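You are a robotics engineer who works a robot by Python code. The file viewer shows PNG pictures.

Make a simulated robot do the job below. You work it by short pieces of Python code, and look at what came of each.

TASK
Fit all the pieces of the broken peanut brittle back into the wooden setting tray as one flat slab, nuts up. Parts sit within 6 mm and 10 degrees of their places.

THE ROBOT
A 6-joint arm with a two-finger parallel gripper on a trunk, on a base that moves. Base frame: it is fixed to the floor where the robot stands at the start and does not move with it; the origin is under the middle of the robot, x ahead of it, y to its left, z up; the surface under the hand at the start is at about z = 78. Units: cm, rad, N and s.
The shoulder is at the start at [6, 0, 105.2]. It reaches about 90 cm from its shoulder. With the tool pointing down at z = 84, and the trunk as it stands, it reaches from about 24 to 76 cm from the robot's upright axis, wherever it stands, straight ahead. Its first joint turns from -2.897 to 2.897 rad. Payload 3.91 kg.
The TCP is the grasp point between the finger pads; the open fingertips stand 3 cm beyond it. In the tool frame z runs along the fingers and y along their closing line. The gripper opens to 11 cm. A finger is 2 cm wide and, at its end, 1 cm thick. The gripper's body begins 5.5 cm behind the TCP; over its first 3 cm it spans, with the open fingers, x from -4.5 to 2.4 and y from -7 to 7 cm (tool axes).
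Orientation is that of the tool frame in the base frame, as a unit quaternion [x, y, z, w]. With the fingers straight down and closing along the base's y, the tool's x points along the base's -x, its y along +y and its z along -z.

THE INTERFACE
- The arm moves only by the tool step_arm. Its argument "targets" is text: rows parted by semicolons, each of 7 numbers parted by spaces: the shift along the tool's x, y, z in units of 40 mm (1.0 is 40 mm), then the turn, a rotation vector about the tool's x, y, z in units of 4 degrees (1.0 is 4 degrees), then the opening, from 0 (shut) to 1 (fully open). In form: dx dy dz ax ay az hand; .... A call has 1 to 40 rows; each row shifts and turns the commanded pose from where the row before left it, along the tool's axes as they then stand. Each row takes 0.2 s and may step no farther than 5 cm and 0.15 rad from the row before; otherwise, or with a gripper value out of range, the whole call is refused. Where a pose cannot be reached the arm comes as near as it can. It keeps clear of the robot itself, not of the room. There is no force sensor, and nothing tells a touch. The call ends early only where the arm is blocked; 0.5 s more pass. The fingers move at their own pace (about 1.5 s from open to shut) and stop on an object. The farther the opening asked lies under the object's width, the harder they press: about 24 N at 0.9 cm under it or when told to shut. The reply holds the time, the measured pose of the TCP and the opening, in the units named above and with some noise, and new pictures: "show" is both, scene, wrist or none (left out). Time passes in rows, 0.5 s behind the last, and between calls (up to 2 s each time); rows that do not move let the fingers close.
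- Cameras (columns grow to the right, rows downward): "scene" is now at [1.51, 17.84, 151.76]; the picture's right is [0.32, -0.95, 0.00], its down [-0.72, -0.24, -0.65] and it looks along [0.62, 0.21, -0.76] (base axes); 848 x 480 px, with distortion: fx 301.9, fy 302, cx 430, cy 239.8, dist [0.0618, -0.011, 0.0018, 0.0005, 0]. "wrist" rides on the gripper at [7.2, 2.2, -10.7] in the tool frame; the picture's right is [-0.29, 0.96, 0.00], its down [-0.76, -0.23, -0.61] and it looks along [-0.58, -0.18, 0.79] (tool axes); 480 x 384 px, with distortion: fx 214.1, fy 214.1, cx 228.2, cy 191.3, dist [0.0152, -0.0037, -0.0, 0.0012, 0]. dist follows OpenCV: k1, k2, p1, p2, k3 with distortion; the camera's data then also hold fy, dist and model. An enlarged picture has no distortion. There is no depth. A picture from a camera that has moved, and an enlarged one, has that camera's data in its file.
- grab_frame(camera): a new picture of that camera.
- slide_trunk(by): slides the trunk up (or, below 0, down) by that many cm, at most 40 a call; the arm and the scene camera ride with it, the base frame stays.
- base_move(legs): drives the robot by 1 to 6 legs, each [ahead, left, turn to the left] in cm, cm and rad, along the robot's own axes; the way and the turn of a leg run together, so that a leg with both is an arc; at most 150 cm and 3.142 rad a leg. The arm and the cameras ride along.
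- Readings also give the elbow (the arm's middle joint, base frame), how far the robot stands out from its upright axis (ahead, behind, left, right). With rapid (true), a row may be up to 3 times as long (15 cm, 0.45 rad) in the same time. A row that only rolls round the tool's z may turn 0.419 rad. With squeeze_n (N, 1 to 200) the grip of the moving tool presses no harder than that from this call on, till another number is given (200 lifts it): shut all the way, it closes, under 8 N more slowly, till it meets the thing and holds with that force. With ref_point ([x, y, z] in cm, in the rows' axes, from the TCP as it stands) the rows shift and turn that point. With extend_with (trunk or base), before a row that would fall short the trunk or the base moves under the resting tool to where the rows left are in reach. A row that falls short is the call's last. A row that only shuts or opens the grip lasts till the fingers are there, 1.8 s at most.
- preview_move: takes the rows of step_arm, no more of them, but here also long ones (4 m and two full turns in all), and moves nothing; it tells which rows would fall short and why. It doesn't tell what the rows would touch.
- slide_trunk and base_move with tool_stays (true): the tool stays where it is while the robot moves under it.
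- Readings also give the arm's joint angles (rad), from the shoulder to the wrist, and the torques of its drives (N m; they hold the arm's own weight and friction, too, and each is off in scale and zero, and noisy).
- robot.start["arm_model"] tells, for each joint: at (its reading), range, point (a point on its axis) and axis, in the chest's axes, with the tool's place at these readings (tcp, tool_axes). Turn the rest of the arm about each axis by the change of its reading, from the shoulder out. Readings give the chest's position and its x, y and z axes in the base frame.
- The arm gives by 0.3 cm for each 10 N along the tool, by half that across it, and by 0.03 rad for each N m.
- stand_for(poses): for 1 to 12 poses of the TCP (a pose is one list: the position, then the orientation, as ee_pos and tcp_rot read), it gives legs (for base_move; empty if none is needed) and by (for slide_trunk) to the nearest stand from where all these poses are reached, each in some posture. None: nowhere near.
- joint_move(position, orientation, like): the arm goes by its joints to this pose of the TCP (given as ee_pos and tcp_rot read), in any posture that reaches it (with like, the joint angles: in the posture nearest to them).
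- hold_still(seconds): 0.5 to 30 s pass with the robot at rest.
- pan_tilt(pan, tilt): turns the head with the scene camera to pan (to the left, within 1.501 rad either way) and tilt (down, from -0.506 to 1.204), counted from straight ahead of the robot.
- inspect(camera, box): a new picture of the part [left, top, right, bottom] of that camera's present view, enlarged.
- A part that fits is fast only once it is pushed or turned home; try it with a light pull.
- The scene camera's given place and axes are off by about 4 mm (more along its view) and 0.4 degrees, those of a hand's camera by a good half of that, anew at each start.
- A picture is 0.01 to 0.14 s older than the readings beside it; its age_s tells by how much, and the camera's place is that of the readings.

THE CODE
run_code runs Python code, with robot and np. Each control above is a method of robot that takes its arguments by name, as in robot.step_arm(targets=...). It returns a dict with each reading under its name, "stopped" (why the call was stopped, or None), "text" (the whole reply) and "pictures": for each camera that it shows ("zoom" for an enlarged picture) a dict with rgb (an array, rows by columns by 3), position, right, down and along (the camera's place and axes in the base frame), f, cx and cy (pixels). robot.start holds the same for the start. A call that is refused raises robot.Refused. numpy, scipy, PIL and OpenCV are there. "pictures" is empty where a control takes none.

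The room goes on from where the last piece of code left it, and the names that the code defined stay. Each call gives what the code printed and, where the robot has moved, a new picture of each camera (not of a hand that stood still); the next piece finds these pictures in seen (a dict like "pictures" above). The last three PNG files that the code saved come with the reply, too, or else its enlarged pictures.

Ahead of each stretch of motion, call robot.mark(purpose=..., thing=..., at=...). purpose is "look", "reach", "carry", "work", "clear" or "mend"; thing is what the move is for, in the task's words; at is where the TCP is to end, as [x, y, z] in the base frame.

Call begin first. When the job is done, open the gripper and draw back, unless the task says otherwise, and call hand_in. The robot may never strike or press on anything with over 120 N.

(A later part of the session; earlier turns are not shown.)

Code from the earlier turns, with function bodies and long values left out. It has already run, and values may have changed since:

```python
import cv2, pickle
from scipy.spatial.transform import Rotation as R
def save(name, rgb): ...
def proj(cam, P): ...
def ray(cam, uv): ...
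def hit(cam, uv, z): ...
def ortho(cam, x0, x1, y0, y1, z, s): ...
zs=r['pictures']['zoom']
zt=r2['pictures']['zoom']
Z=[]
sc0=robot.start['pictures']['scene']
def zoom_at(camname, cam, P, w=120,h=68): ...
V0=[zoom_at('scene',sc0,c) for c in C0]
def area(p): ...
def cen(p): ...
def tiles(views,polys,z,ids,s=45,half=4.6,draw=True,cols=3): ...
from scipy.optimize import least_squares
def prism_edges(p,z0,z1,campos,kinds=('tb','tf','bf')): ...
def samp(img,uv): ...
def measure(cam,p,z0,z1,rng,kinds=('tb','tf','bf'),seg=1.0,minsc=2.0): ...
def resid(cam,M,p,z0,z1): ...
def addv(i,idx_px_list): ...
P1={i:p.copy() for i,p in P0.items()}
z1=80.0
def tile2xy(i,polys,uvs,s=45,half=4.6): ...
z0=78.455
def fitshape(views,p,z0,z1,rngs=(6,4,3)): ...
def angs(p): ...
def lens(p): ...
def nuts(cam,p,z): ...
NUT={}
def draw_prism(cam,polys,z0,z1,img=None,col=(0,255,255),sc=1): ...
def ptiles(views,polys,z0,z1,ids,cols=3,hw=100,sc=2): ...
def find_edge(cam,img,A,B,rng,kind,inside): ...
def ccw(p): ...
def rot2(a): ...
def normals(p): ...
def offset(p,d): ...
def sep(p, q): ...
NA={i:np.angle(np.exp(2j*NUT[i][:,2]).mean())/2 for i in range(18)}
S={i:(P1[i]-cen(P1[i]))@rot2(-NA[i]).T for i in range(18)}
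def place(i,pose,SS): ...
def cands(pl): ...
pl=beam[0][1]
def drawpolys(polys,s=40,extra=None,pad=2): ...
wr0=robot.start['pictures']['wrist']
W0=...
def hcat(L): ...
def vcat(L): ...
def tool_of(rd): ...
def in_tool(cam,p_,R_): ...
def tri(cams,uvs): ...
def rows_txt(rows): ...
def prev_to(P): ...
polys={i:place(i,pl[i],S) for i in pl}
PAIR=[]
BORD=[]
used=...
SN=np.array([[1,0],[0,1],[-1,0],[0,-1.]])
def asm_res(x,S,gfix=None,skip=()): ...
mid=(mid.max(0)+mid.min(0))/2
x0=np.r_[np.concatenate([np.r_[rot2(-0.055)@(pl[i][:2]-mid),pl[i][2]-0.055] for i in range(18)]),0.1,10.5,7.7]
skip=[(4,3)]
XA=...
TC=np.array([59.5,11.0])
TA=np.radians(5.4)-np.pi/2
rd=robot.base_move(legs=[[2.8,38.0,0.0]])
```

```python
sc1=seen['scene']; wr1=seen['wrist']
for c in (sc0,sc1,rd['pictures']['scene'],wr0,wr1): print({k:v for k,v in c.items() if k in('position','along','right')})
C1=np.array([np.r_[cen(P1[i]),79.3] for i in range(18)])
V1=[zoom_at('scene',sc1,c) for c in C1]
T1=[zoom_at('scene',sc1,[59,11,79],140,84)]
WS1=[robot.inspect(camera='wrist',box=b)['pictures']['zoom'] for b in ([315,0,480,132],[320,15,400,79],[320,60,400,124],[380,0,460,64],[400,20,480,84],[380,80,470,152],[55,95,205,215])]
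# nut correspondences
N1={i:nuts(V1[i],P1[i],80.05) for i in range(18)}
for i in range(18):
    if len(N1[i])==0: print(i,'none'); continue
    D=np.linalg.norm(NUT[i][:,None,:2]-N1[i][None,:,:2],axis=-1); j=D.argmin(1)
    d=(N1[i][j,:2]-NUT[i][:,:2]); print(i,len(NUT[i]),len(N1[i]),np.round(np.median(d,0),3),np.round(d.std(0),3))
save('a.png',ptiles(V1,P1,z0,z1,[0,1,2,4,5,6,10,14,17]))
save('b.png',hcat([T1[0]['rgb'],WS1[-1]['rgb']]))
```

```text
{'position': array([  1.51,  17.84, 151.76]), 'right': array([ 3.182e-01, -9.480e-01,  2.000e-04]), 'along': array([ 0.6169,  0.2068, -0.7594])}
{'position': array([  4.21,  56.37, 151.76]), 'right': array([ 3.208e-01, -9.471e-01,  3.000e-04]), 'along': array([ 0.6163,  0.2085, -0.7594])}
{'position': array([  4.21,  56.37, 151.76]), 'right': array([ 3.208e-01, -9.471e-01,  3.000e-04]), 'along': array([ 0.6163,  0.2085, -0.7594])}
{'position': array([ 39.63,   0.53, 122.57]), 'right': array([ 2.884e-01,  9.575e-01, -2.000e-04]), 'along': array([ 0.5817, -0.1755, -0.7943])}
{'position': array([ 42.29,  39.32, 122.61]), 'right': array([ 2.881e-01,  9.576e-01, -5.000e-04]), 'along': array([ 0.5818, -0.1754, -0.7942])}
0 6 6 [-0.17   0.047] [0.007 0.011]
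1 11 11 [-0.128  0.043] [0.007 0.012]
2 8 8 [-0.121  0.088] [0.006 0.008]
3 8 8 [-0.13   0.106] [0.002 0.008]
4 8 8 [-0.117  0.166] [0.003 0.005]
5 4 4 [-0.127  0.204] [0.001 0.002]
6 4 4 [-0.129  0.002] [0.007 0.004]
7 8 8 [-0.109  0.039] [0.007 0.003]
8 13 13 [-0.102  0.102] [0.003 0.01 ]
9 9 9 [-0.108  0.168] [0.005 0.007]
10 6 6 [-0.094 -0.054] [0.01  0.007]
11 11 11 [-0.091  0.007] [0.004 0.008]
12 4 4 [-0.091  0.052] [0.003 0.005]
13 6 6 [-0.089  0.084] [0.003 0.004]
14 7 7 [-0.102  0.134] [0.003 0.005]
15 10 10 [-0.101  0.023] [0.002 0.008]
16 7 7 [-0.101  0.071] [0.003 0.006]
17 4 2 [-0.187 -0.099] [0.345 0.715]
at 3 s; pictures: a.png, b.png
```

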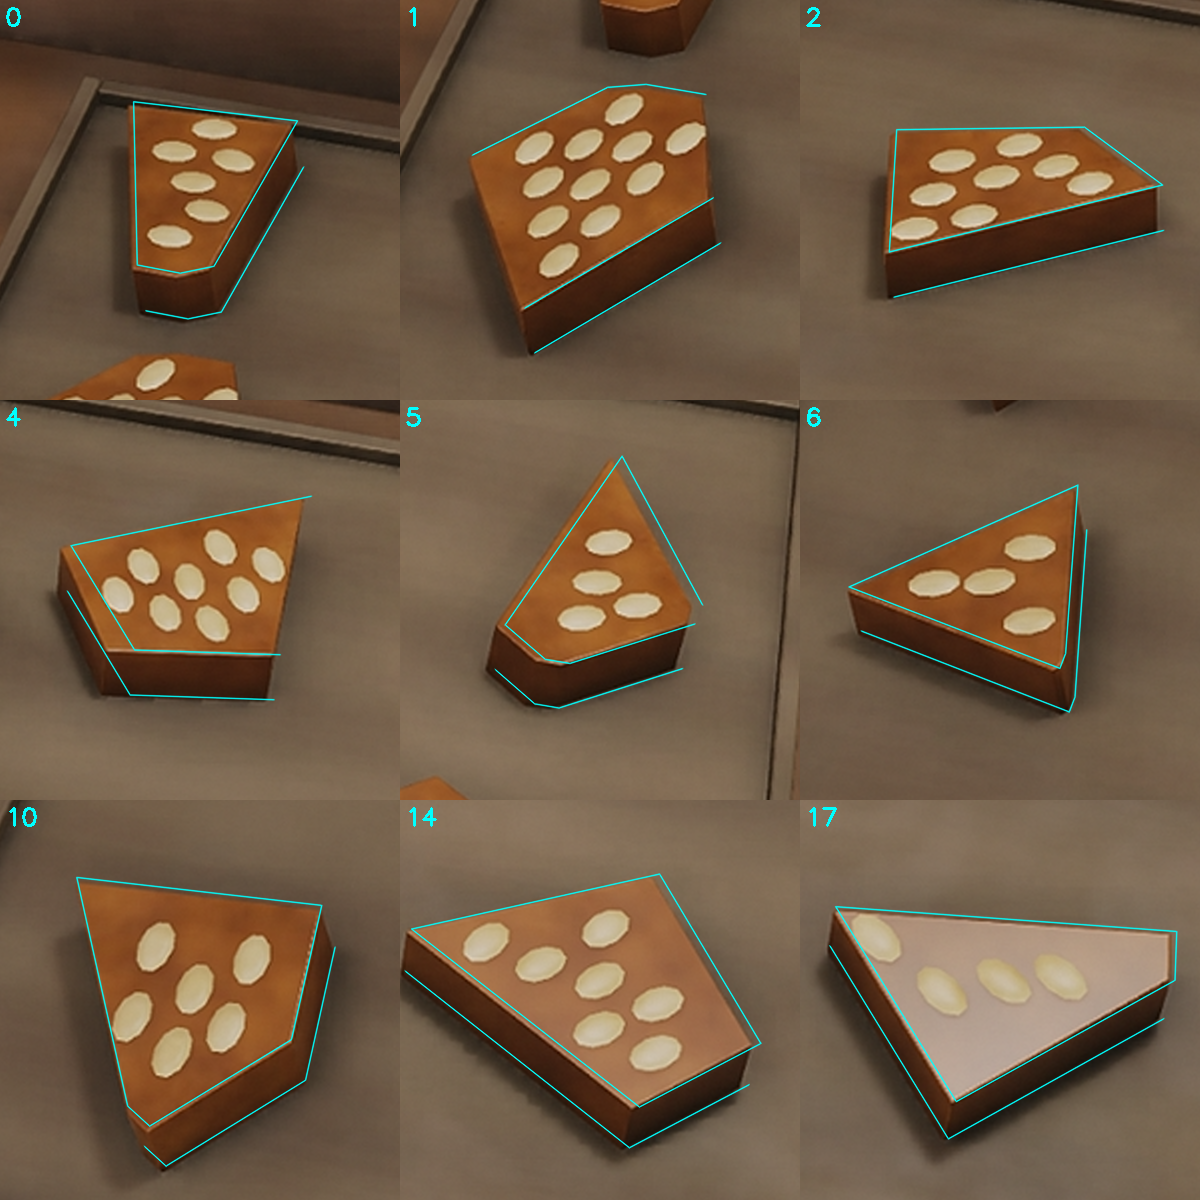

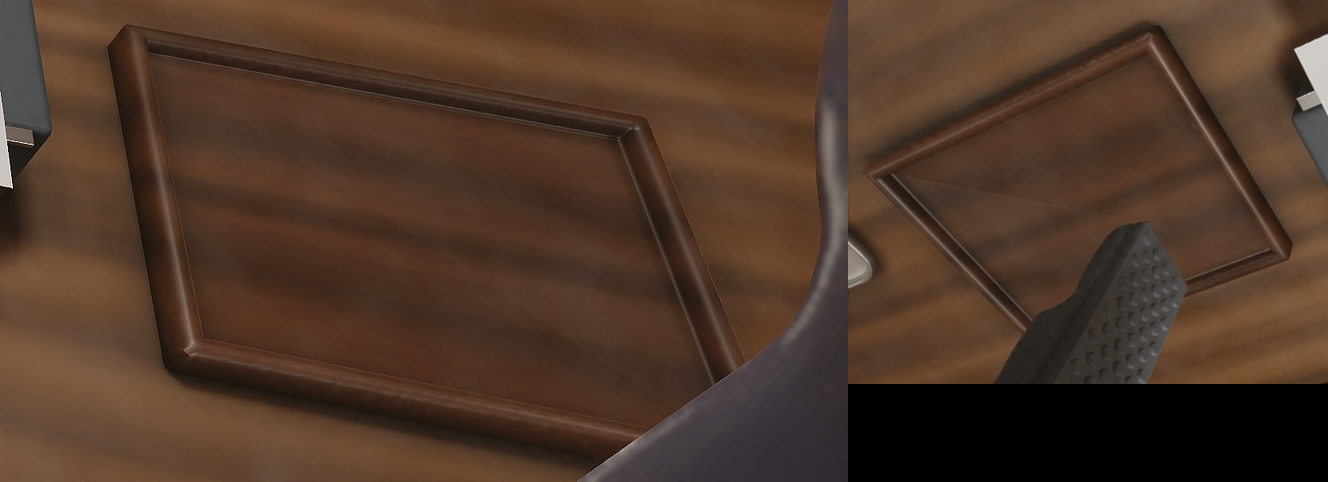

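```python
def camR(c):
    M=np.stack([c['right'],c['down'],c['along']],1); u,s,vt=np.linalg.svd(M); return u@vt
def corr(cam,e):
    c=dict(cam); M=camR(cam); c['position']=cam['position']+M@e[:3]; M=M@R.from_rotvec(e[3:6]).as_matrix()
    c['right'],c['down'],c['along']=M[:,0],M[:,1],M[:,2]; return c
def nut_px(cam,minA=25):
    o=cam['rgb'].astype(np.float32); m=((o[...,2]>0.55*o[...,0])&(o[...,1]>135)&(o[...,1]>0.8*o[...,0])).astype(np.uint8)
    n,lab,st,ce=cv2.connectedComponentsWithStats(m); out=[]
    H,W=m.shape
    for k in range(1,n):
        x,y,w,h,a=st[k]
        if a<minA or x==0 or y==0 or x+w==W or y+h==H or a<0.5*w*h*0.8: continue
        out.append(ce[k])
    return np.array(out).reshape(-1,2)
ALLN=np.concatenate([NUT[i][:,:2] for i in range(18)]); NID=np.concatenate([[i]*len(NUT[i]) for i in range(18)])
def match(cam,pts,z,tol=0.4,only=None):
    uv=nut_px(cam)
    if len(uv)==0: return np.zeros(0,int),uv
    Q=hit(cam,uv,z)[:,:2]; D=np.linalg.norm(Q[:,None]-pts[None],axis=-1); j=D.argmin(1); ok=D.min(1)<tol
    if only is not None: ok&=NID[j]==only
    return j[ok],uv[ok]
OBS=[]
for i in range(18):
    for V in (V0,V1):
        if V is V1 and i==17: continue
        j,uv=match(V[i],ALLN,80.05,only=i); OBS.append(('s',V[i],j,uv))
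for w in WS1[1:6]:
    j,uv=match(w,ALLN,80.05,tol=0.7); OBS.append(('w',w,j,uv)); print(len(j),np.median(hit(w,uv,80.05)[:,:2]-ALLN[j],0))
def ba_res(x,ret=False):
    es,ew,zn=x[:6],x[6:12],x[12]
    Q=[hit(corr(c,es if t=='s' else ew),uv,zn)[:,:2] for t,c,j,uv in OBS]; J=np.concatenate([o[2] for o in OBS]); Q=np.concatenate(Q)
    mu=np.zeros_like(ALLN); cnt=np.zeros(len(ALLN)); np.add.at(mu,J,Q); np.add.at(cnt,J,1); mu/=np.maximum(cnt,1)[:,None]
    if ret: return mu,Q-mu[J]
    return np.r_[((Q-mu[J])/0.02).ravel(),es[:3]/0.3,es[3:]/0.005,ew[:3]/0.15,ew[3:]/0.003]
s_=least_squares(ba_res,np.r_[np.zeros(12),80.05],loss='soft_l1',x_scale=np.r_[[.1]*3,[.001]*3,[.1]*3,[.001]*3,.1])
print(np.round(s_.x,4), np.std(ba_res(s_.x,True)[1])); print(np.round(np.sqrt(np.diag(np.linalg.inv(s_.jac.T@s_.jac))),4))
ES,EW,ZN=s_.x[:6],s_.x[6:12],s_.x[12]
save('a.png',hcat([w['rgb'] for w in WS1[1:4]]))
```

```text
7 [-0.09336866 -0.16177714]
9 [ 0.07046947 -0.10986159]
13 [-0.04795573  0.02890841]
13 [-0.03260807  0.03586726]
16 [0.15619154 0.06982399]
[ 1.1160e-01  1.7690e-01 -7.1080e-01  5.7000e-03  4.1000e-03 -4.4000e-03
  7.1100e-02  1.8900e-02  5.2100e-02 -4.9000e-03 -2.0000e-03  9.0000e-04
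  8.0418e+01] 0.005092163636313172
[1.549e-01 1.548e-01 1.682e-01 4.000e-04 3.000e-04 1.000e-04 1.582e-01
 1.405e-01 1.600e-01 1.100e-03 9.000e-04 7.000e-04 1.625e-01]
at 3 s; pictures: a.png
```

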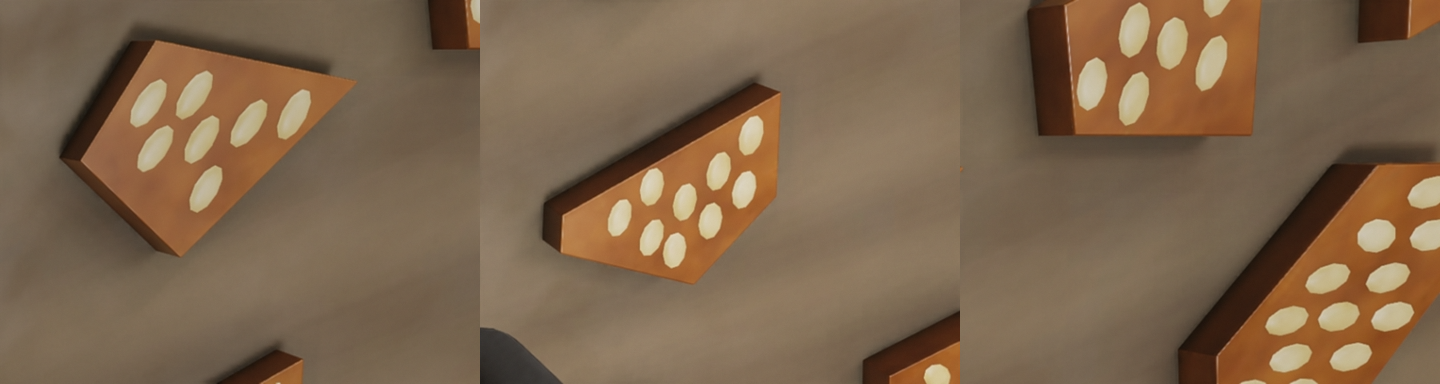

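```python
V0c=[corr(v,ES) for v in V0]; V1c=[corr(v,ES) for v in V1]
z1n=ZN-0.04; z0n=z1n-1.55
P2={i:hit(V0c[i],proj(V0[i],np.c_[P1[i],np.full(len(P1[i]),80.)]),z1n)[:,:2] for i in range(18)}
# corner piece 4: make its hidden edge square as first guess
p=P2[4]; t=(p[3]-p[2]); t/=np.linalg.norm(t); e0=(p[0]-p[1]); e0/=np.linalg.norm(e0)
p[3]=p[3]+0.04*t; p[0]=p[1]+e0*((p[3]-p[1])@t)/(e0@t)
WS1c=[corr(w,EW) for w in WS1[1:6]]
def views_for(i): return [V0c[i]]+([V1c[i]] if i!=17 else [])
for rep in range(3):
    MM={}
    for i in range(18):
        P2[i],Ms=fitshape(views_for(i),P2[i],z0n,z1n,(4,2.5)); MM[i]=Ms
    def f(x):
        out=[]
        for i in range(18):
            p=P2[i]; rr=[];A=[]
            for v,M in zip(views_for(i),MM[i]):
                M=[m for m in M if m[1]!='tf']
                rr.append(resid(v,M,p,x[0],x[1])); A+= [m[0] for m in M]
            rr=np.concatenate(rr); A=np.array(A)
            for k in set(A): rr[A==k]-=rr[A==k].mean()
            out.append(rr)
        return np.concatenate(out)/0.01
    s2=least_squares(f,[z0n,z1n],loss='soft_l1'); z0n,z1n=s2.x; print(s2.x,z1n-z0n,np.std(s2.fun)*0.01)
NUT2,_=ba_res(np.r_[ES,EW,ZN],True)
S={i:(P2[i]-cen(P2[i]))@rot2(-NA[i]).T for i in range(18)}
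s_=least_squares(asm_res,XA,args=(S,None,()),loss='soft_l1',f_scale=0.02); XA=s_.x; print(s_.x[54:]*[1,2,2],np.std(s_.fun),abs(s_.fun).max())
TV=[corr(Z[4],ES),corr(T1[0],ES),corr(W0[0],EW),corr(WS1[-1],EW)]
print(tri([TV[0],TV[1],corr(W0[2],EW)],[(639,163),(620,139),(141,661-384)]))
print(tri([TV[0],TV[1]],[(171,329),(192,349)]))
def bright(a,k=1.8): return np.clip(a.astype(float)*k,0,255).astype(np.uint8)
save('a.png',vcat([hcat([bright(ortho(v,48,71,-4,26,78.8,24)) for v in TV[:2]]),hcat([bright(ortho(v,48,71,-4,26,78.8,24),1.5) for v in TV[2:]])]))
```

```text
[78.8498732  80.38832686] 1.5384536525818646 0.00685537830822773
[78.8496918  80.38847588] 1.538784077419848 0.006930113981089741
[78.85046158 80.38886529] 1.5384037092242835 0.006971807877285597
[ 0.14876411 21.46878705 15.46435966] 0.005361063979340977 0.01998538137999781
(array([68.37642541,  0.59362038, 79.17935056]), [array([ 0.5, -0.1]), array([-0.3,  0. ]), array([ 0.3, -0.2])])
(array([50.1217441 , 20.98007905, 79.80975175]), [array([-1.,  3.]), array([ 1. , -3.3])])
at 3 s; pictures: a.png
```

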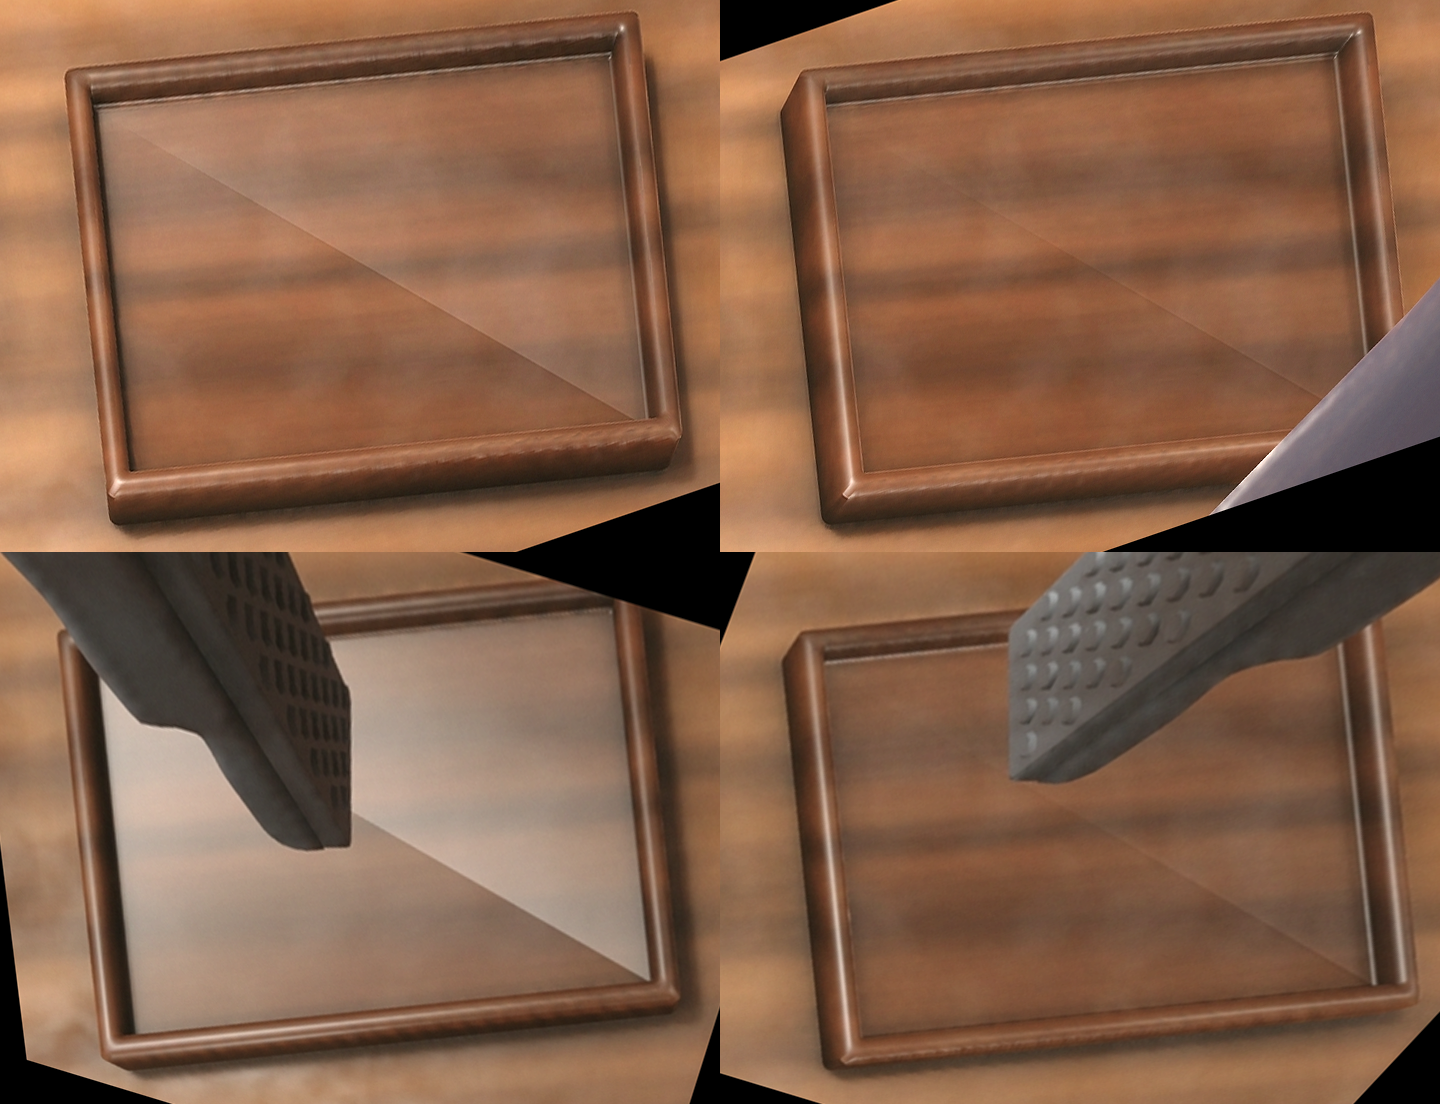

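```python
import matplotlib; matplotlib.use('Agg'); import matplotlib.pyplot as plt
TC=np.array([59.6,10.8]); TY=np.radians(5.5)   # tray frame: a = away from robot, b = left
def t2w(ab,TCx=None,TYx=None): return np.asarray(ab)@rot2(TY if TYx is None else TYx).T+(TC if TCx is None else TCx)
def w2t(xy): return (np.asarray(xy)-TC)@rot2(TY)
def side_strip(cam,side,z,s0,s1,d0,d1,ns=120,nd=300):
    n=SN[side]; t=np.array([-n[1],n[0]]); ss=np.linspace(s0,s1,ns); dd=np.linspace(d0,d1,nd)
    ab=ss[:,None,None]*t+dd[None,:,None]*n; P=np.concatenate([t2w(ab),np.full(ab.shape[:2]+(1,),z)],-1)
    return ss,dd,samp(cam['rgb'].astype(np.float32),proj(cam,P))
fig,ax=plt.subplots(4,4,figsize=(18,12))
for sd in range(4):
    h=(7.8,10.8)[sd%2]; L=(10,7)[sd%2]
    for k,v in enumerate(TV):
        ss,dd,im=side_strip(v,sd,79.2,-L,L,h-1.2,h+2.2)
        ax[sd,k].imshow(bright(im,2),extent=[dd[0],dd[-1],ss[-1],ss[0]],aspect='auto')
        cp=w2t(v['position'][:2]); ax[sd,k].set_title(f"side{sd} view{k} slope {(cp@SN[sd]-h)/(v['position'][2]-79.2):.2f}")
plt.tight_layout(); plt.savefig('a.png',dpi=85); plt.close()
```

```text
Traceback (most recent call last):
  File "code19", line 2, in <module>
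    import matplotlib; matplotlib.use('Agg'); import matplotlib.pyplot as plt
    ^^^^^^^^^^^^^^^^^
ModuleNotFoundError: No module named 'matplotlib'
at 3 s; pictures: none, as the robot has not moved
```

```python
TC=np.array([59.6,10.8]); TY=np.radians(5.5)   # tray frame: a = away from robot, b = left
def t2w(ab): return np.asarray(ab)@rot2(TY).T+TC
def w2t(xy): return (np.asarray(xy)-TC)@rot2(TY)
def side_strip(cam,side,z,s0,s1,d0,d1,ns=220,nd=341):
    n=SN[side]; t=np.array([-n[1],n[0]]); ss=np.linspace(s0,s1,ns); dd=np.linspace(d0,d1,nd)
    ab=ss[:,None,None]*t+dd[None,:,None]*n; P=np.concatenate([t2w(ab),np.full(ab.shape[:2]+(1,),z)],-1)
    return ss,dd,samp(cam['rgb'].astype(np.float32),proj(cam,P))
def strips(TV,z=79.2):
    rows=[]
    for sd in range(4):
        h=(7.8,10.8)[sd%2]; L=(10,7)[sd%2]; row=[]
        for k,v in enumerate(TV):
            ss,dd,im=side_strip(v,sd,z,-L,L,h-1.2,h+2.2); o=np.vstack([bright(im,2),np.full((50,341,3),255,np.uint8)])
            cp=w2t(v['position'][:2])
            for d in np.arange(np.ceil(dd[0]*2)/2,dd[-1],0.5):
                x=int(round((d-dd[0])*100)); cv2.line(o,(x,212),(x,228),(0,0,255),1); cv2.putText(o,f'{d:.1f}',(x-14,241),0,0.4,(0,0,0),1)
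            cv2.putText(o,f"s{sd} v{k} slope {(cp@SN[sd]-h)/(v['position'][2]-z):.2f}",(5,262),0,0.5,(200,0,0),1); row.append(np.pad(o,((0,0),(0,6),(0,0))))
        rows.append(hcat(row))
    return vcat(rows)
save('a.png',strips(TV))
```

```text
at 3 s; pictures: a.png
```

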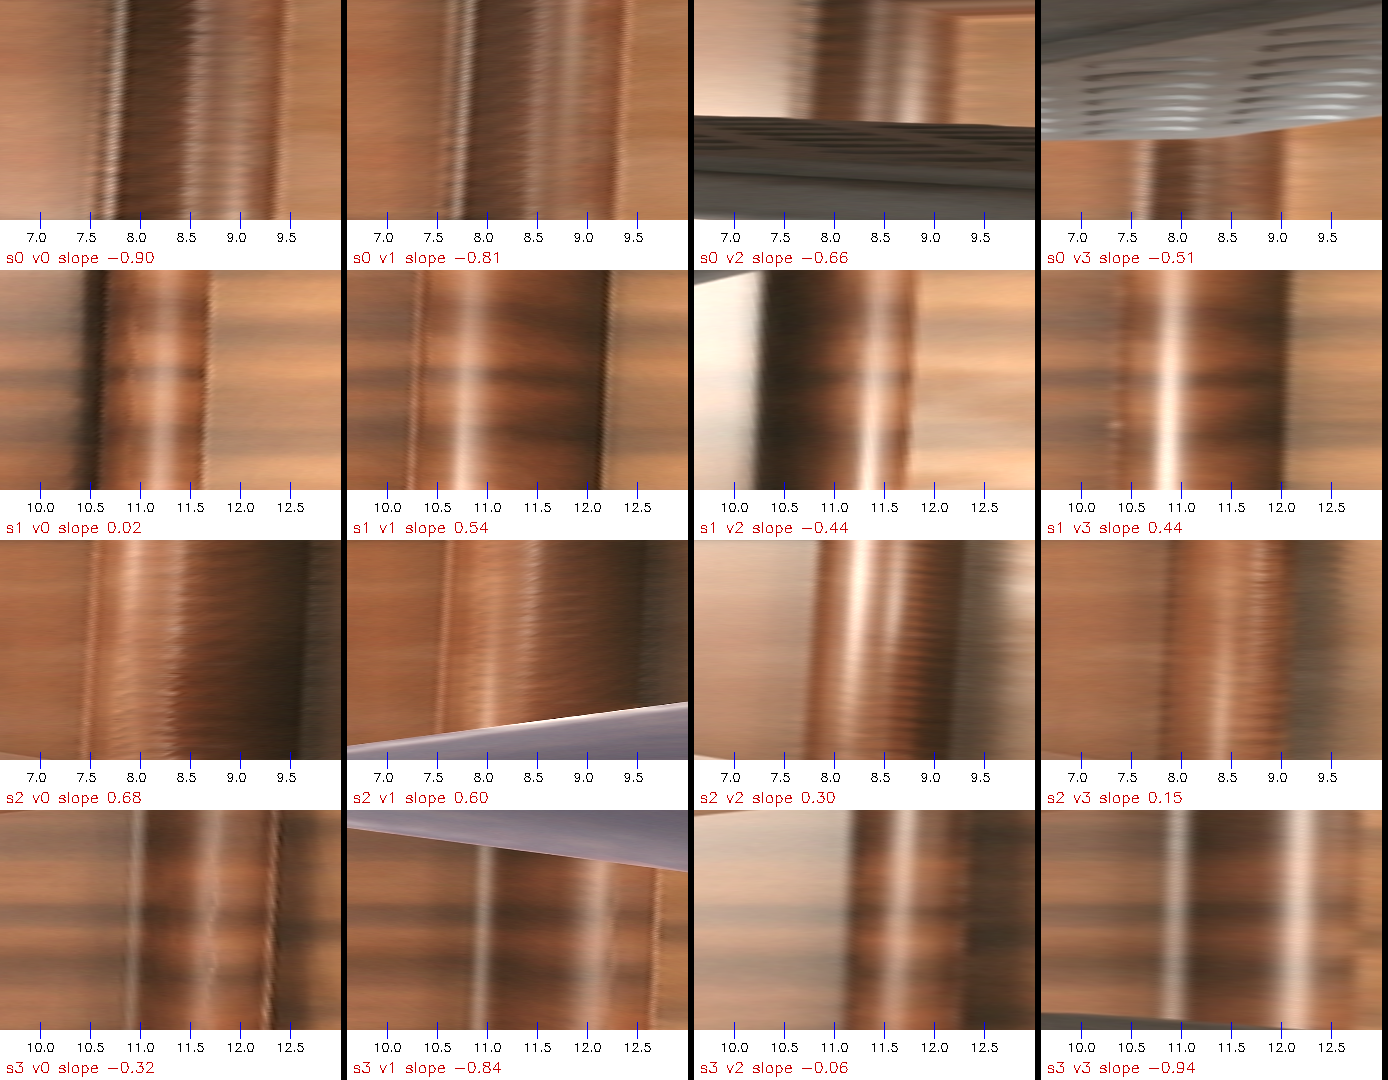

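```python
TC=t2w([-0.03,-0.25]); TY=np.radians(5.85); print(TC)
s0c,s1c=corr(sc0,ES),corr(sc1,ES)
def hp(a):
    g=cv2.cvtColor(a,cv2.COLOR_RGB2GRAY).astype(np.float32); return cv2.GaussianBlur(g,(0,0),1.5)-cv2.GaussianBlur(g,(0,0),8)
bb,zz=np.meshgrid(np.arange(40,110,0.25),np.arange(88,112,0.25))
out=[]
for a in np.arange(14,40,1.0):
    P=np.concatenate([t2w(np.stack([np.full_like(bb,a),bb],-1)),zz[...,None]],-1)
    A=hp(samp(s0c['rgb'],proj(s0c,P))); B=hp(samp(s1c['rgb'],proj(s1c,P)))
    out.append((a,round(float(np.corrcoef(A.ravel(),B.ravel())[0,1]),2)))
print(out)
print('table back',w2t(hit(s1c,[[295,193],[540,236]],78.45)[:,:2]),'front',w2t(hit(s1c,[[212,292],[500,352],[650,388]],78.45)[:,:2]))
print({i:np.round(w2t(cen(P2[i])),1).tolist() for i in range(18)})
print('box',tri([corr(zt,ES),s1c],[(146,64),(545,255)]),tri([corr(zt,ES),s1c],[(296,86),(592,261)]))
print('robot',w2t([2.75,38.55]))
print('sheet rim',tri([corr(zs,ES),s1c],[(733,103),(508,230)]),tri([corr(zs,ES),s1c],[(333,40),(377,208)]))
```

```text
[59.59409955 10.54827558]
[(np.float64(14.0), 0.32), (np.float64(15.0), 0.11), (np.float64(16.0), 0.05), (np.float64(17.0), 0.08), (np.float64(18.0), 0.16), (np.float64(19.0), 0.28), (np.float64(20.0), 0.46), (np.float64(21.0), 0.66), (np.float64(22.0), 0.83), (np.float64(23.0), 0.91), (np.float64(24.0), 0.85), (np.float64(25.0), 0.69), (np.float64(26.0), 0.5), (np.float64(27.0), 0.31), (np.float64(28.0), 0.16), (np.float64(29.0), 0.06), (np.float64(30.0), 0.0), (np.float64(31.0), -0.03), (np.float64(32.0), -0.06), (np.float64(33.0), -0.07), (np.float64(34.0), -0.05), (np.float64(35.0), -0.03), (np.float64(36.0), 0.01), (np.float64(37.0), 0.03), (np.float64(38.0), 0.04), (np.float64(39.0), 0.05)]
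table back [[ 22.28706772 118.10670923]
 [ 21.21024376  30.35823098]] front [[-20.46329146 118.5670367 ]
 [-19.76823514  40.24665417]
 [-19.67785697   7.70220091]]
{0: [16.6, 82.0], 1: [8.2, 80.7], 2: [12.7, 71.4], 3: [12.3, 63.1], 4: [14.0, 55.7], 5: [12.8, 45.0], 6: [-1.4, 78.8], 7: [1.5, 70.5], 8: [2.9, 61.4], 9: [3.9, 47.6], 10: [-14.4, 80.1], 11: [-9.2, 73.4], 12: [-4.9, 64.2], 13: [-5.3, 56.6], 14: [-4.9, 48.0], 15: [-12.3, 64.3], 16: [-13.8, 57.0], 17: [-14.2, 48.6]}
box (array([64.77494664, 41.97363091, 84.65321966]), [array([-0.8,  2.6]), array([ 0.2, -0.7])]) (array([65.90828091, 30.06452331, 85.33927768]), [array([ 0. , -0.1]), array([-0.,  0.])])
robot [-53.69400302  33.64969932]
sheet rim (array([76.8550951 , 53.0999233 , 78.37257165]), [array([ 0.2, -0.7]), array([-0.1,  0.2])]) (array([70.89811852, 97.91631935, 79.73848677]), [array([ 0.4, -1.5]), array([-0.1,  0.5])])
at 3 s; pictures: none, as the robot has not moved
```

```python
TH=1.54; ZS0,ZS1=z0n,z1n
# piece frame = S[i]; pose on sheet, nominal pose in tray frame
POS={i:np.r_[cen(P2[i]),NA[i]] for i in range(18)}
NOM={i:np.r_[rot2(-np.pi/2)@XA[3*i:3*i+2],XA[3*i+2]-np.pi/2] for i in range(18)}
def comp(A,B): return np.r_[A[:2]+rot2(A[2])@B[:2],A[2]+B[2]]
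def inv(A): return np.r_[-rot2(-A[2])@A[:2],-A[2]]
def app(A,p): return np.asarray(p)@rot2(A[2]).T+A[:2]
def wrap(a): return (a+np.pi)%(2*np.pi)-np.pi
def clipx(q,lo,hi):
    out=[]
    for k in range(len(q)):
        a,b=q[k],q[(k+1)%len(q)]
        if lo<=a[0]<=hi: out.append(a)
        for x in (lo,hi):
            if (a[0]-x)*(b[0]-x)<0: out.append(a+(b-a)*(x-a[0])/(b[0]-a[0]))
    return np.array(out)
def grasps(i):
    p=S[i]; G=[]
    for k in range(len(p)):
        a,b=p[k],p[(k+1)%len(p)]; L=np.linalg.norm(b-a)
        if L<1.4: continue
        th=np.arctan2(*(b-a)[::-1]); q=(p-a)@rot2(th); c=(-a)@rot2(th); best=None
        for s in np.arange(0,L,0.05):
            cq=clipx(q,s-1,s+1); v=cq[cq[:,1].argmax()]; w=v[1]
            lo,hi=max(0,s-1),min(L,s+1); m=min(v[0]-lo,hi-v[0])
            isv=abs(abs(v[0]-s)-1)>1e-6
            if isv:
                mg=min(m,1-abs(v[0]-s)); 
                if mg<0.3: continue
                cost=abs(v[0]-c[0])+1.5*(1-mg)+0.2*abs(s-c[0]); al=0
            else:
                cq2=clipx(q,v[0]-0.05,v[0]+0.05); top=cq2[cq2[:,1]>w-0.3]; al=np.degrees(np.arctan(abs(np.polyfit(top[:,0],top[:,1],1)[0]))) if len(top)>1 else 90
                if al>9 or m<-0.01 or hi-lo<1.9: continue
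                cost=abs(s-c[0])+0.5+al*0.08; mg=0
            if best is None or cost<best['cost']:
                best=dict(i=i,k=k,cost=cost,w=w,al=al,mg=mg,off=(v[0] if isv else s)-c[0],pose=np.r_[a+rot2(th)@np.array([s,w/2]),th])
        if best and abs(best['off'])<1.5: G.append(best)
    return sorted(G,key=lambda g:g['cost'])
def fingers(pose,w,extra,th=1.0):
    return [app(pose,ccw(np.array([[-1,s*w/2],[1,s*w/2],[1,s*(w/2+extra+th)],[-1,s*(w/2+extra+th)]]))) for s in (1,-1)]
GR={i:grasps(i) for i in range(18)}
for i in range(18):
    for n,g in enumerate(GR[i]):
        F=fingers(comp(POS[i],g['pose']),g['w'],0.8)
        cs=min((min(sep(f,P2[j]) for f in F),j) for j in range(18) if j!=i)
        F=fingers(comp(NOM[i],g['pose']),g['w'],0.4)
        g['over']=[j for j in range(18) if j!=i and min(sep(f,app(NOM[j],S[j])) for f in F)<0.15]
        print(i,n,f"edge{g['k']} cost {g['cost']:.2f} w {g['w']:.2f} al {g['al']:.0f} mg {g['mg']:.2f} off {g['off']:.2f} sheetclear {cs[0]:.1f}({cs[1]}) yaw {np.degrees(wrap(2*(POS[i][2]+g['pose'][2]))/2):.0f} over",g['over'])
ex=[(f,(0,0,255)) for i in range(18) for f in fingers(comp(NOM[i],GR[i][0]['pose']),GR[i][0]['w'],0,0.15)]
save('a.png',drawpolys({i:app(NOM[i],S[i]) for i in range(18)},s=45,extra=ex))
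```

```text
0 0 edge3 cost 0.55 w 5.42 al 0 mg 0.97 off -0.43 sheetclear 0.5(1) yaw -80 over [3, 11]
1 0 edge1 cost 0.74 w 5.30 al 2 mg 0.00 off 0.08 sheetclear 3.3(2) yaw 27 over [8, 11, 14, 15]
1 1 edge4 cost 0.78 w 4.50 al 4 mg 0.00 off -0.00 sheetclear 2.0(0) yaw -34 over [8, 14]
1 2 edge0 cost 0.78 w 4.50 al 4 mg 0.00 off -0.00 sheetclear 2.3(0) yaw -31 over [8, 14]
2 0 edge3 cost 0.33 w 6.13 al 0 mg 0.99 off 0.25 sheetclear 0.8(3) yaw 20 over [4, 8]
3 0 edge1 cost 0.61 w 5.01 al 1 mg 0.00 off -0.01 sheetclear 0.5(4) yaw 42 over [11, 12, 16]
3 1 edge4 cost 0.68 w 5.02 al 1 mg 0.00 off 0.08 sheetclear 0.5(4) yaw 41 over [11, 12, 16]
3 2 edge3 cost 1.65 w 3.81 al 5 mg 0.00 off -0.74 sheetclear 1.5(4) yaw -31 over [11]
4 0 edge1 cost 0.47 w 5.15 al 0 mg 0.98 off 0.37 sheetclear 0.3(3) yaw 6 over [6]
4 1 edge2 cost 1.19 w 4.35 al 0 mg 0.99 off -0.99 sheetclear 4.6(5) yaw -55 over [2, 5, 6, 17]
5 0 edge5 cost 0.11 w 3.47 al 0 mg 0.98 off 0.07 sheetclear 5.4(4) yaw -14 over [6, 9, 10, 17]
5 1 edge4 cost 1.36 w 4.37 al 0 mg 0.54 off -0.64 sheetclear 3.0(9) yaw 34 over [1, 6, 8, 10, 17]
6 0 edge2 cost 0.09 w 4.61 al 0 mg 0.97 off -0.05 sheetclear 2.7(7) yaw 22 over [4, 5, 10, 17]
6 1 edge3 cost 0.18 w 4.23 al 0 mg 0.99 off -0.14 sheetclear 1.9(11) yaw -40 over [2, 4, 10, 17]
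6 2 edge0 cost 0.30 w 4.35 al 0 mg 0.99 off 0.24 sheetclear 2.4(1) yaw 85 over [4, 5, 9, 10]
7 0 edge3 cost 0.45 w 5.56 al 0 mg 0.98 off 0.35 sheetclear 3.0(8) yaw 60 over [8, 16]
7 1 edge1 cost 0.84 w 5.82 al 0 mg 0.99 off -0.68 sheetclear 1.1(12) yaw -77 over [8, 16]
7 2 edge2 cost 1.01 w 4.11 al 6 mg 0.00 off -0.02 sheetclear 2.7(8) yaw -11 over [11]
7 3 edge0 cost 1.02 w 4.12 al 6 mg 0.00 off -0.02 sheetclear 2.8(8) yaw -5 over [11]
8 0 edge4 cost 0.35 w 6.62 al 0 mg 0.97 off 0.27 sheetclear 1.7(12) yaw 56 over [1, 2]
8 1 edge0 cost 0.96 w 5.68 al 0 mg 0.74 off 0.51 sheetclear 2.4(7) yaw 11 over [2, 7, 11, 17]
8 2 edge5 cost 1.20 w 4.76 al 2 mg 0.00 off -0.53 sheetclear 2.5(13) yaw -31 over [7, 11, 17]
9 0 edge0 cost 0.28 w 4.31 al 0 mg 0.99 off 0.22 sheetclear 2.0(5) yaw -75 over [10, 13, 15]
9 1 edge4 cost 1.12 w 6.30 al 0 mg 0.42 off -0.25 sheetclear 5.4(5) yaw 2 over [5, 10, 13, 15]
9 2 edge2 cost 1.94 w 5.47 al 0 mg 0.56 off 1.13 sheetclear 2.2(5) yaw 61 over [1, 5, 10, 13, 15]
10 0 edge3 cost 0.01 w 5.11 al 0 mg 1.00 off 0.01 sheetclear 3.5(11) yaw -78 over [5, 9]
10 1 edge1 cost 0.84 w 5.67 al 0 mg 0.97 off -0.67 sheetclear 5.1(11) yaw -33 over [4, 6, 9]
10 2 edge4 cost 1.02 w 4.30 al 0 mg 0.99 off -0.83 sheetclear 1.4(11) yaw 39 over [6, 13]
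11 0 edge0 cost 0.17 w 4.86 al 0 mg 0.98 off 0.11 sheetclear 1.7(6) yaw -75 over [1, 3, 8]
11 1 edge2 cost 0.34 w 4.70 al 0 mg 1.00 off -0.28 sheetclear 1.5(10) yaw 55 over [1, 3, 16]
11 2 edge4 cost 0.92 w 5.90 al 1 mg 0.00 off -0.32 sheetclear 0.6(15) yaw -7 over [0, 1, 7, 14]
12 0 edge1 cost 0.57 w 5.06 al 1 mg 0.00 off 0.00 sheetclear 1.4(13) yaw 13 over [3]
12 1 edge3 cost 0.58 w 5.06 al 1 mg 0.00 off 0.01 sheetclear 1.3(13) yaw 14 over [3]
12 2 edge2 cost 1.16 w 2.93 al 8 mg 0.00 off 0.01 sheetclear 1.6(8) yaw -76 over [0]
12 3 edge0 cost 1.16 w 2.93 al 8 mg 0.00 off -0.01 sheetclear 1.4(8) yaw -84 over [0]
13 0 edge3 cost 0.89 w 4.27 al 5 mg 0.00 off 0.00 sheetclear 0.6(14) yaw 9 over [9, 10]
13 1 edge1 cost 1.09 w 4.29 al 5 mg 0.00 off -0.20 sheetclear 0.7(14) yaw 13 over [9, 10]
13 2 edge2 cost 1.09 w 4.38 al 0 mg 0.99 off 0.90 sheetclear 1.6(16) yaw 73 over [9]
14 0 edge2 cost 0.48 w 4.81 al 0 mg 0.98 off 0.37 sheetclear 3.1(17) yaw -57 over [0, 1]
14 1 edge3 cost 0.95 w 4.39 al 0 mg 1.00 off -0.79 sheetclear 2.5(9) yaw 64 over [0, 1, 15]
15 0 edge1 cost 0.45 w 6.24 al 0 mg 0.99 off 0.37 sheetclear 0.5(11) yaw -14 over [1, 5, 17]
15 1 edge4 cost 0.82 w 6.29 al 0 mg 0.79 off -0.45 sheetclear 0.4(16) yaw 29 over [1, 9, 14]
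16 0 edge0 cost 0.79 w 5.14 al 2 mg 0.00 off -0.13 sheetclear 1.9(13) yaw 90 over [3]
16 1 edge3 cost 0.82 w 5.14 al 2 mg 0.00 off 0.17 sheetclear 1.9(13) yaw -88 over [3]
16 2 edge4 cost 0.99 w 4.02 al 3 mg 0.00 off 0.22 sheetclear 1.1(17) yaw 2 over [7, 11]
16 3 edge1 cost 1.42 w 5.57 al 0 mg 0.39 off 0.49 sheetclear 0.3(15) yaw -46 over [3, 7, 11]
17 0 edge3 cost 0.65 w 5.27 al 0 mg 1.00 off 0.54 sheetclear 2.8(16) yaw 46 over [1, 2, 5, 15]
17 1 edge2 cost 1.09 w 3.60 al 0 mg 0.99 off 0.89 sheetclear 4.1(14) yaw -76 over [2, 5, 6, 8]
at 3 s; pictures: a.png
```

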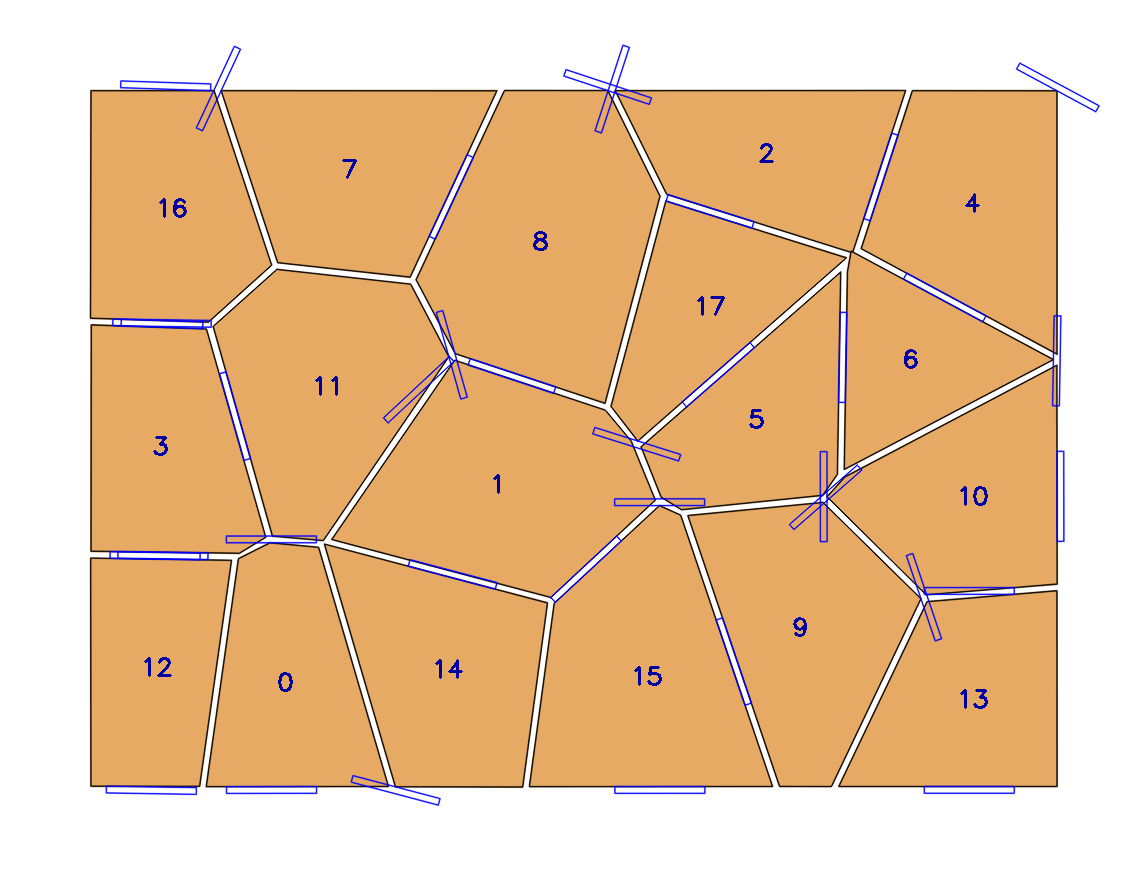

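```python
R0=np.diag([-1.,1,-1]); Rtc=R0.T@camR(wr0); TCs=[np.array([7.02,2.06,-10.57]),np.array([7.02,2.16,-10.53])]
t_c=np.mean(TCs,0)
def Rpsi(psi): return R.from_rotvec([0,0,psi]).as_matrix()@R0
def psi_of(Rt): return np.arctan2(-Rt[1,0],-Rt[0,0])
def tool_from_cam(cam):
    Rt=camR(cam)@Rtc.T; return cam['position']-Rt@t_c, Rt
ST={}
ST['p'],ST['R']=tool_from_cam(wr1); ST['psi']=psi_of(ST['R']); ST['open']=1.0; ST['sh']=np.array([8.8,38.5])
def blend(pts,rads):
    pts=[np.asarray(p,float) for p in pts]; out=[pts[0]]
    def line(a,b):
        n=max(2,int(np.linalg.norm(b-a)/0.05)); return [a+(b-a)*t for t in np.linspace(0,1,n)[1:]]
    for k in range(1,len(pts)-1):
        a,b,c=pts[k-1],pts[k],pts[k+1]; r1,r2=rads[k-1] if np.ndim(rads[k-1]) else (rads[k-1],)*2
        la=np.linalg.norm(out[-1]-b); lc=np.linalg.norm(c-b)
        s=b+(a-b)/np.linalg.norm(a-b)*min(r1,la); e=b+(c-b)/lc*min(r2,lc*(0.5 if k<len(pts)-2 else 1))
        out+=line(out[-1],s); out+=[(1-t)**2*s+2*t*(1-t)*b+t*t*e for t in np.linspace(0,1,200)[1:]]
    out+=line(out[-1],pts[-1]); P=np.array(out); keep=np.r_[True,np.linalg.norm(np.diff(P,axis=0),axis=1)>1e-9]
    return P[keep]
def timed(P,psi,vmax=4.4,wmax=0.14,acc=0.9,vcap=None):
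    dp=np.linalg.norm(np.diff(P,axis=0),axis=1); ds=np.maximum(dp,abs(np.diff(psi))*vmax/wmax)+1e-9
    v=np.full(len(P),float(vmax)); 
    if vcap is not None: v=np.minimum(v,vcap)
    v[0]=v[-1]=0
    for k in range(1,len(P)): v[k]=min(v[k],np.sqrt(v[k-1]**2+2*acc*ds[k-1]))
    for k in range(len(P)-2,-1,-1): v[k]=min(v[k],np.sqrt(v[k+1]**2+2*acc*ds[k]))
    t=np.r_[0,np.cumsum(2*ds/(v[1:]+v[:-1]+1e-9))]; n=max(1,int(np.ceil(t[-1]))); tt=np.linspace(0,t[-1],n+1)[1:]
    return np.stack([np.interp(tt,t,P[:,k]) for k in range(3)],1),np.interp(tt,t,psi)
def sstep(x): x=np.clip(x,0,1); return x*x*(3-2*x)
def make_rows(Ps,Rs,opens):
    p,Rc=ST['p'].copy(),ST['R'].copy(); rows=[]
    for q,Rq,o in zip(Ps,Rs,opens):
        rows.append(list(Rc.T@(q-p)/4)+list(R.from_matrix(Rc.T@Rq).as_rotvec()/np.radians(4))+[o]); p,Rc=q,Rq
    return rows
LOG=[]
def after(rd):
    cam=rd['pictures']['wrist']; pm,Rm=tool_from_cam(cam); ST['pm'],ST['Rm'],ST['cam'],ST['rd']=pm,Rm,cam,rd
    TCs.append(Rm.T@(cam['position']-np.array(rd['ee_pos'])))
    LOG.append((ST['p'].copy(),ST['R'].copy(),cam['position'],camR(cam),rd['ee_pos'],rd['tcp_rot'],rd['joint angles']))
    print('t',rd['time_s'],'stopped',rd['stopped'],'tcp',np.round(pm,2),'err',np.round(pm-ST['p'],3),'roterr',np.round(R.from_matrix(Rm@ST['R'].T).as_rotvec(),4),'gap',rd['finger_gap'],'q',rd['joint angles'])
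def send(Ps,Rs,opens,psi,**kw):
    rows=make_rows(Ps,Rs,opens); assert len(rows)<=40,len(rows)
    rd=robot.step_arm(targets=rows_txt(rows),show='wrist',**kw)
    ST['p'],ST['R'],ST['psi'],ST['open']=np.array(Ps[-1]),Rs[-1],psi,opens[-1]
    if rd['stopped']: print(rd['text'])
    after(rd); return rd
def plan_travel(pts,rads,psi1,t0=0.0,t1=0.0,**kw):
    P=blend([ST['p']]+list(pts),rads); s=np.r_[0,np.cumsum(np.linalg.norm(np.diff(P,axis=0),axis=1))]
    x=np.clip((s-t0)/(s[-1]-t0-t1),0,1); x=0.7*x+0.3*sstep(x)
    psi=ST['psi']+(psi1-ST['psi'])*x
    Ps,ps=timed(P,psi,**kw)
    az=np.arctan2(Ps[:,1]-ST['sh'][1],Ps[:,0]-ST['sh'][0]); assert abs(az-ps).max()<2.93,abs(az-ps).max()
    return Ps,ps
def travel(pts,rads,psi1,open_to=None,open_row=0,t0=0.0,t1=0.0,pre=(),**kw):
    Ps,ps=plan_travel(pts,rads,psi1,t0,t1,**kw)
    op=[ST['open'] if (open_to is None or k<open_row) else open_to/11 for k in range(len(Ps))]
    print('rows',len(Ps))
    return send(Ps,[Rpsi(a) for a in ps],op,psi1)
def choose(i,n,zlim=None):
    g=GR[i][n]; out=[]
    for flip in (0,1):
        gp=g['pose']+[0,0,flip*np.pi]; A=comp(POS[i],gp); B=comp(np.r_[TC,TY],comp(NOM[i],gp))
        azA=np.arctan2(*(A[:2]-ST['sh'])[::-1]); azB=np.arctan2(*(B[:2]-ST['sh'])[::-1])
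        A[2]=azA+wrap(A[2]-azA); B[2]=azB+wrap(B[2]-azB)
        out.append(dict(i=i,gp=gp,A=A,B=B,w=g['w'],qa=azA-A[2],qb=azB-B[2],over=g['over']))
    return out
for o in choose(10,0): print(np.round(o['A'],2),np.round(o['B'],2),round(o['qa'],2),round(o['qb'],2))
cur=min(choose(10,0),key=lambda o:abs(o['qa'])+abs(o['qb']))
A=cur['A']; goal=np.r_[A[:2],ZS1+3+2.5]
robot.mark(purpose='reach',thing='peanut brittle piece',at=[float(v) for v in np.r_[A[:2],ZS1+2.45]])
rd=travel([np.r_[A[:2],95],goal],[(30,8)],A[2],open_to=cur['w']+1.8,open_row=3,t1=3)
```

```text
[36.55 88.68  1.77] [59.15  2.28  0.1 ] -0.71 -0.73
[36.55 88.68 -1.37] [59.15  2.28 -3.04] 2.43 2.41
rows 20
t 7.6 stopped None tcp [36.71 88.2  86.13] err [ 0.152 -0.481  0.237] roterr [ 0.002  -0.0011  0.0005] gap 6.9 q [-1.058, 1.03, 0.0, 1.082, 0.0, 1.028, -0.714]
at 8 s; pictures: scene, wrist
```

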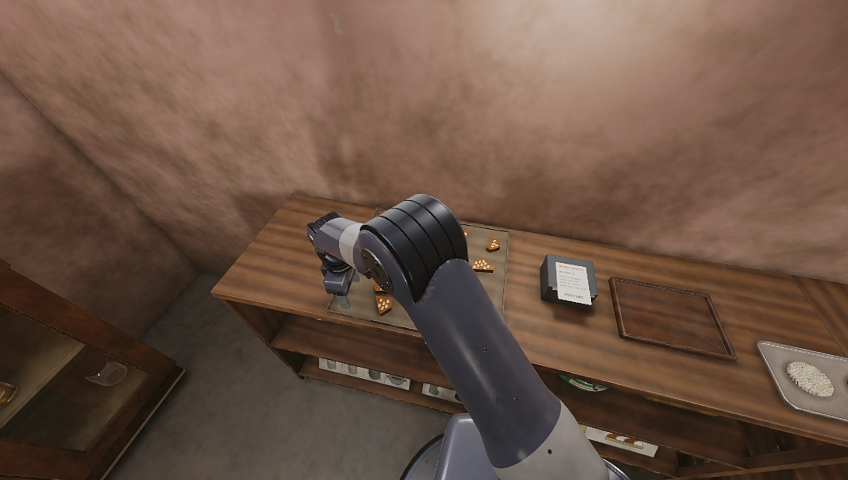

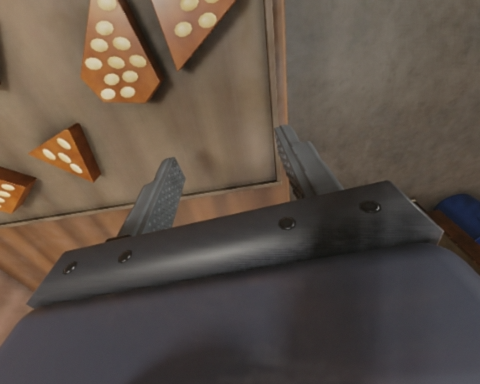

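```python
print(rd['text'])
wc=corr(seen['wrist'],EW); scn=corr(seen['scene'],ES)
print(wc['position'],ST['cam']['position'],scn['position'])
big=cv2.resize(wc['rgb'],None,fx=2,fy=2,interpolation=cv2.INTER_CUBIC)
o=draw_prism(wc,[P2[i] for i in (1,6,7,10,11,15,12)],ZS0,ZS1,img=big,sc=2)
save('a.png',o)
zz_=corr(robot.inspect(camera='scene',box=[300,240,440,335])['pictures']['zoom'],ES)
save('b.png',draw_prism(zz_,[P2[i] for i in (1,6,7,10,11,15,12)],ZS0,ZS1))
save('c.png',cv2.resize(ST['cam']['rgb'],None,fx=2,fy=2))
```

```text
time_s: 7.6
ee_pos: [36.62, 88.47, 86.07]
tcp_rot: [0.776, -0.631, -0.001, 0.0]
finger_gap: 6.9
joint angles: [-1.058, 1.03, 0.0, 1.082, 0.0, 1.028, -0.714]
joint torques: [-1.0, -20.64, 0.45, -5.17, -0.1, 0.15, -0.19]
elbow: [23.35, 64.63, 126.38]
joints allow a turn about the tool's z of: [3.665, -2.269]
trunk travel left (down, up): [-49.2, 9.8]
robot x, y, heading: [2.54, 38.67, 0.004]
stands out: [39.9, 29.6, 55.4, 29.6]
chest position: [2.81, 38.72, 105.15]
chest axes: [[1.0, 0.0028, -0.0004], [-0.0028, 1.0, -0.0017], [0.0004, 0.0017, 1.0]]
head pan, tilt: [0.325, 0.862]
[35.97344463 80.93291111 96.63015346] [36.04 80.88 96.66] [  3.67047669  56.25354079 152.16501421]
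at 8 s; pictures: a.png, b.png, c.png
```

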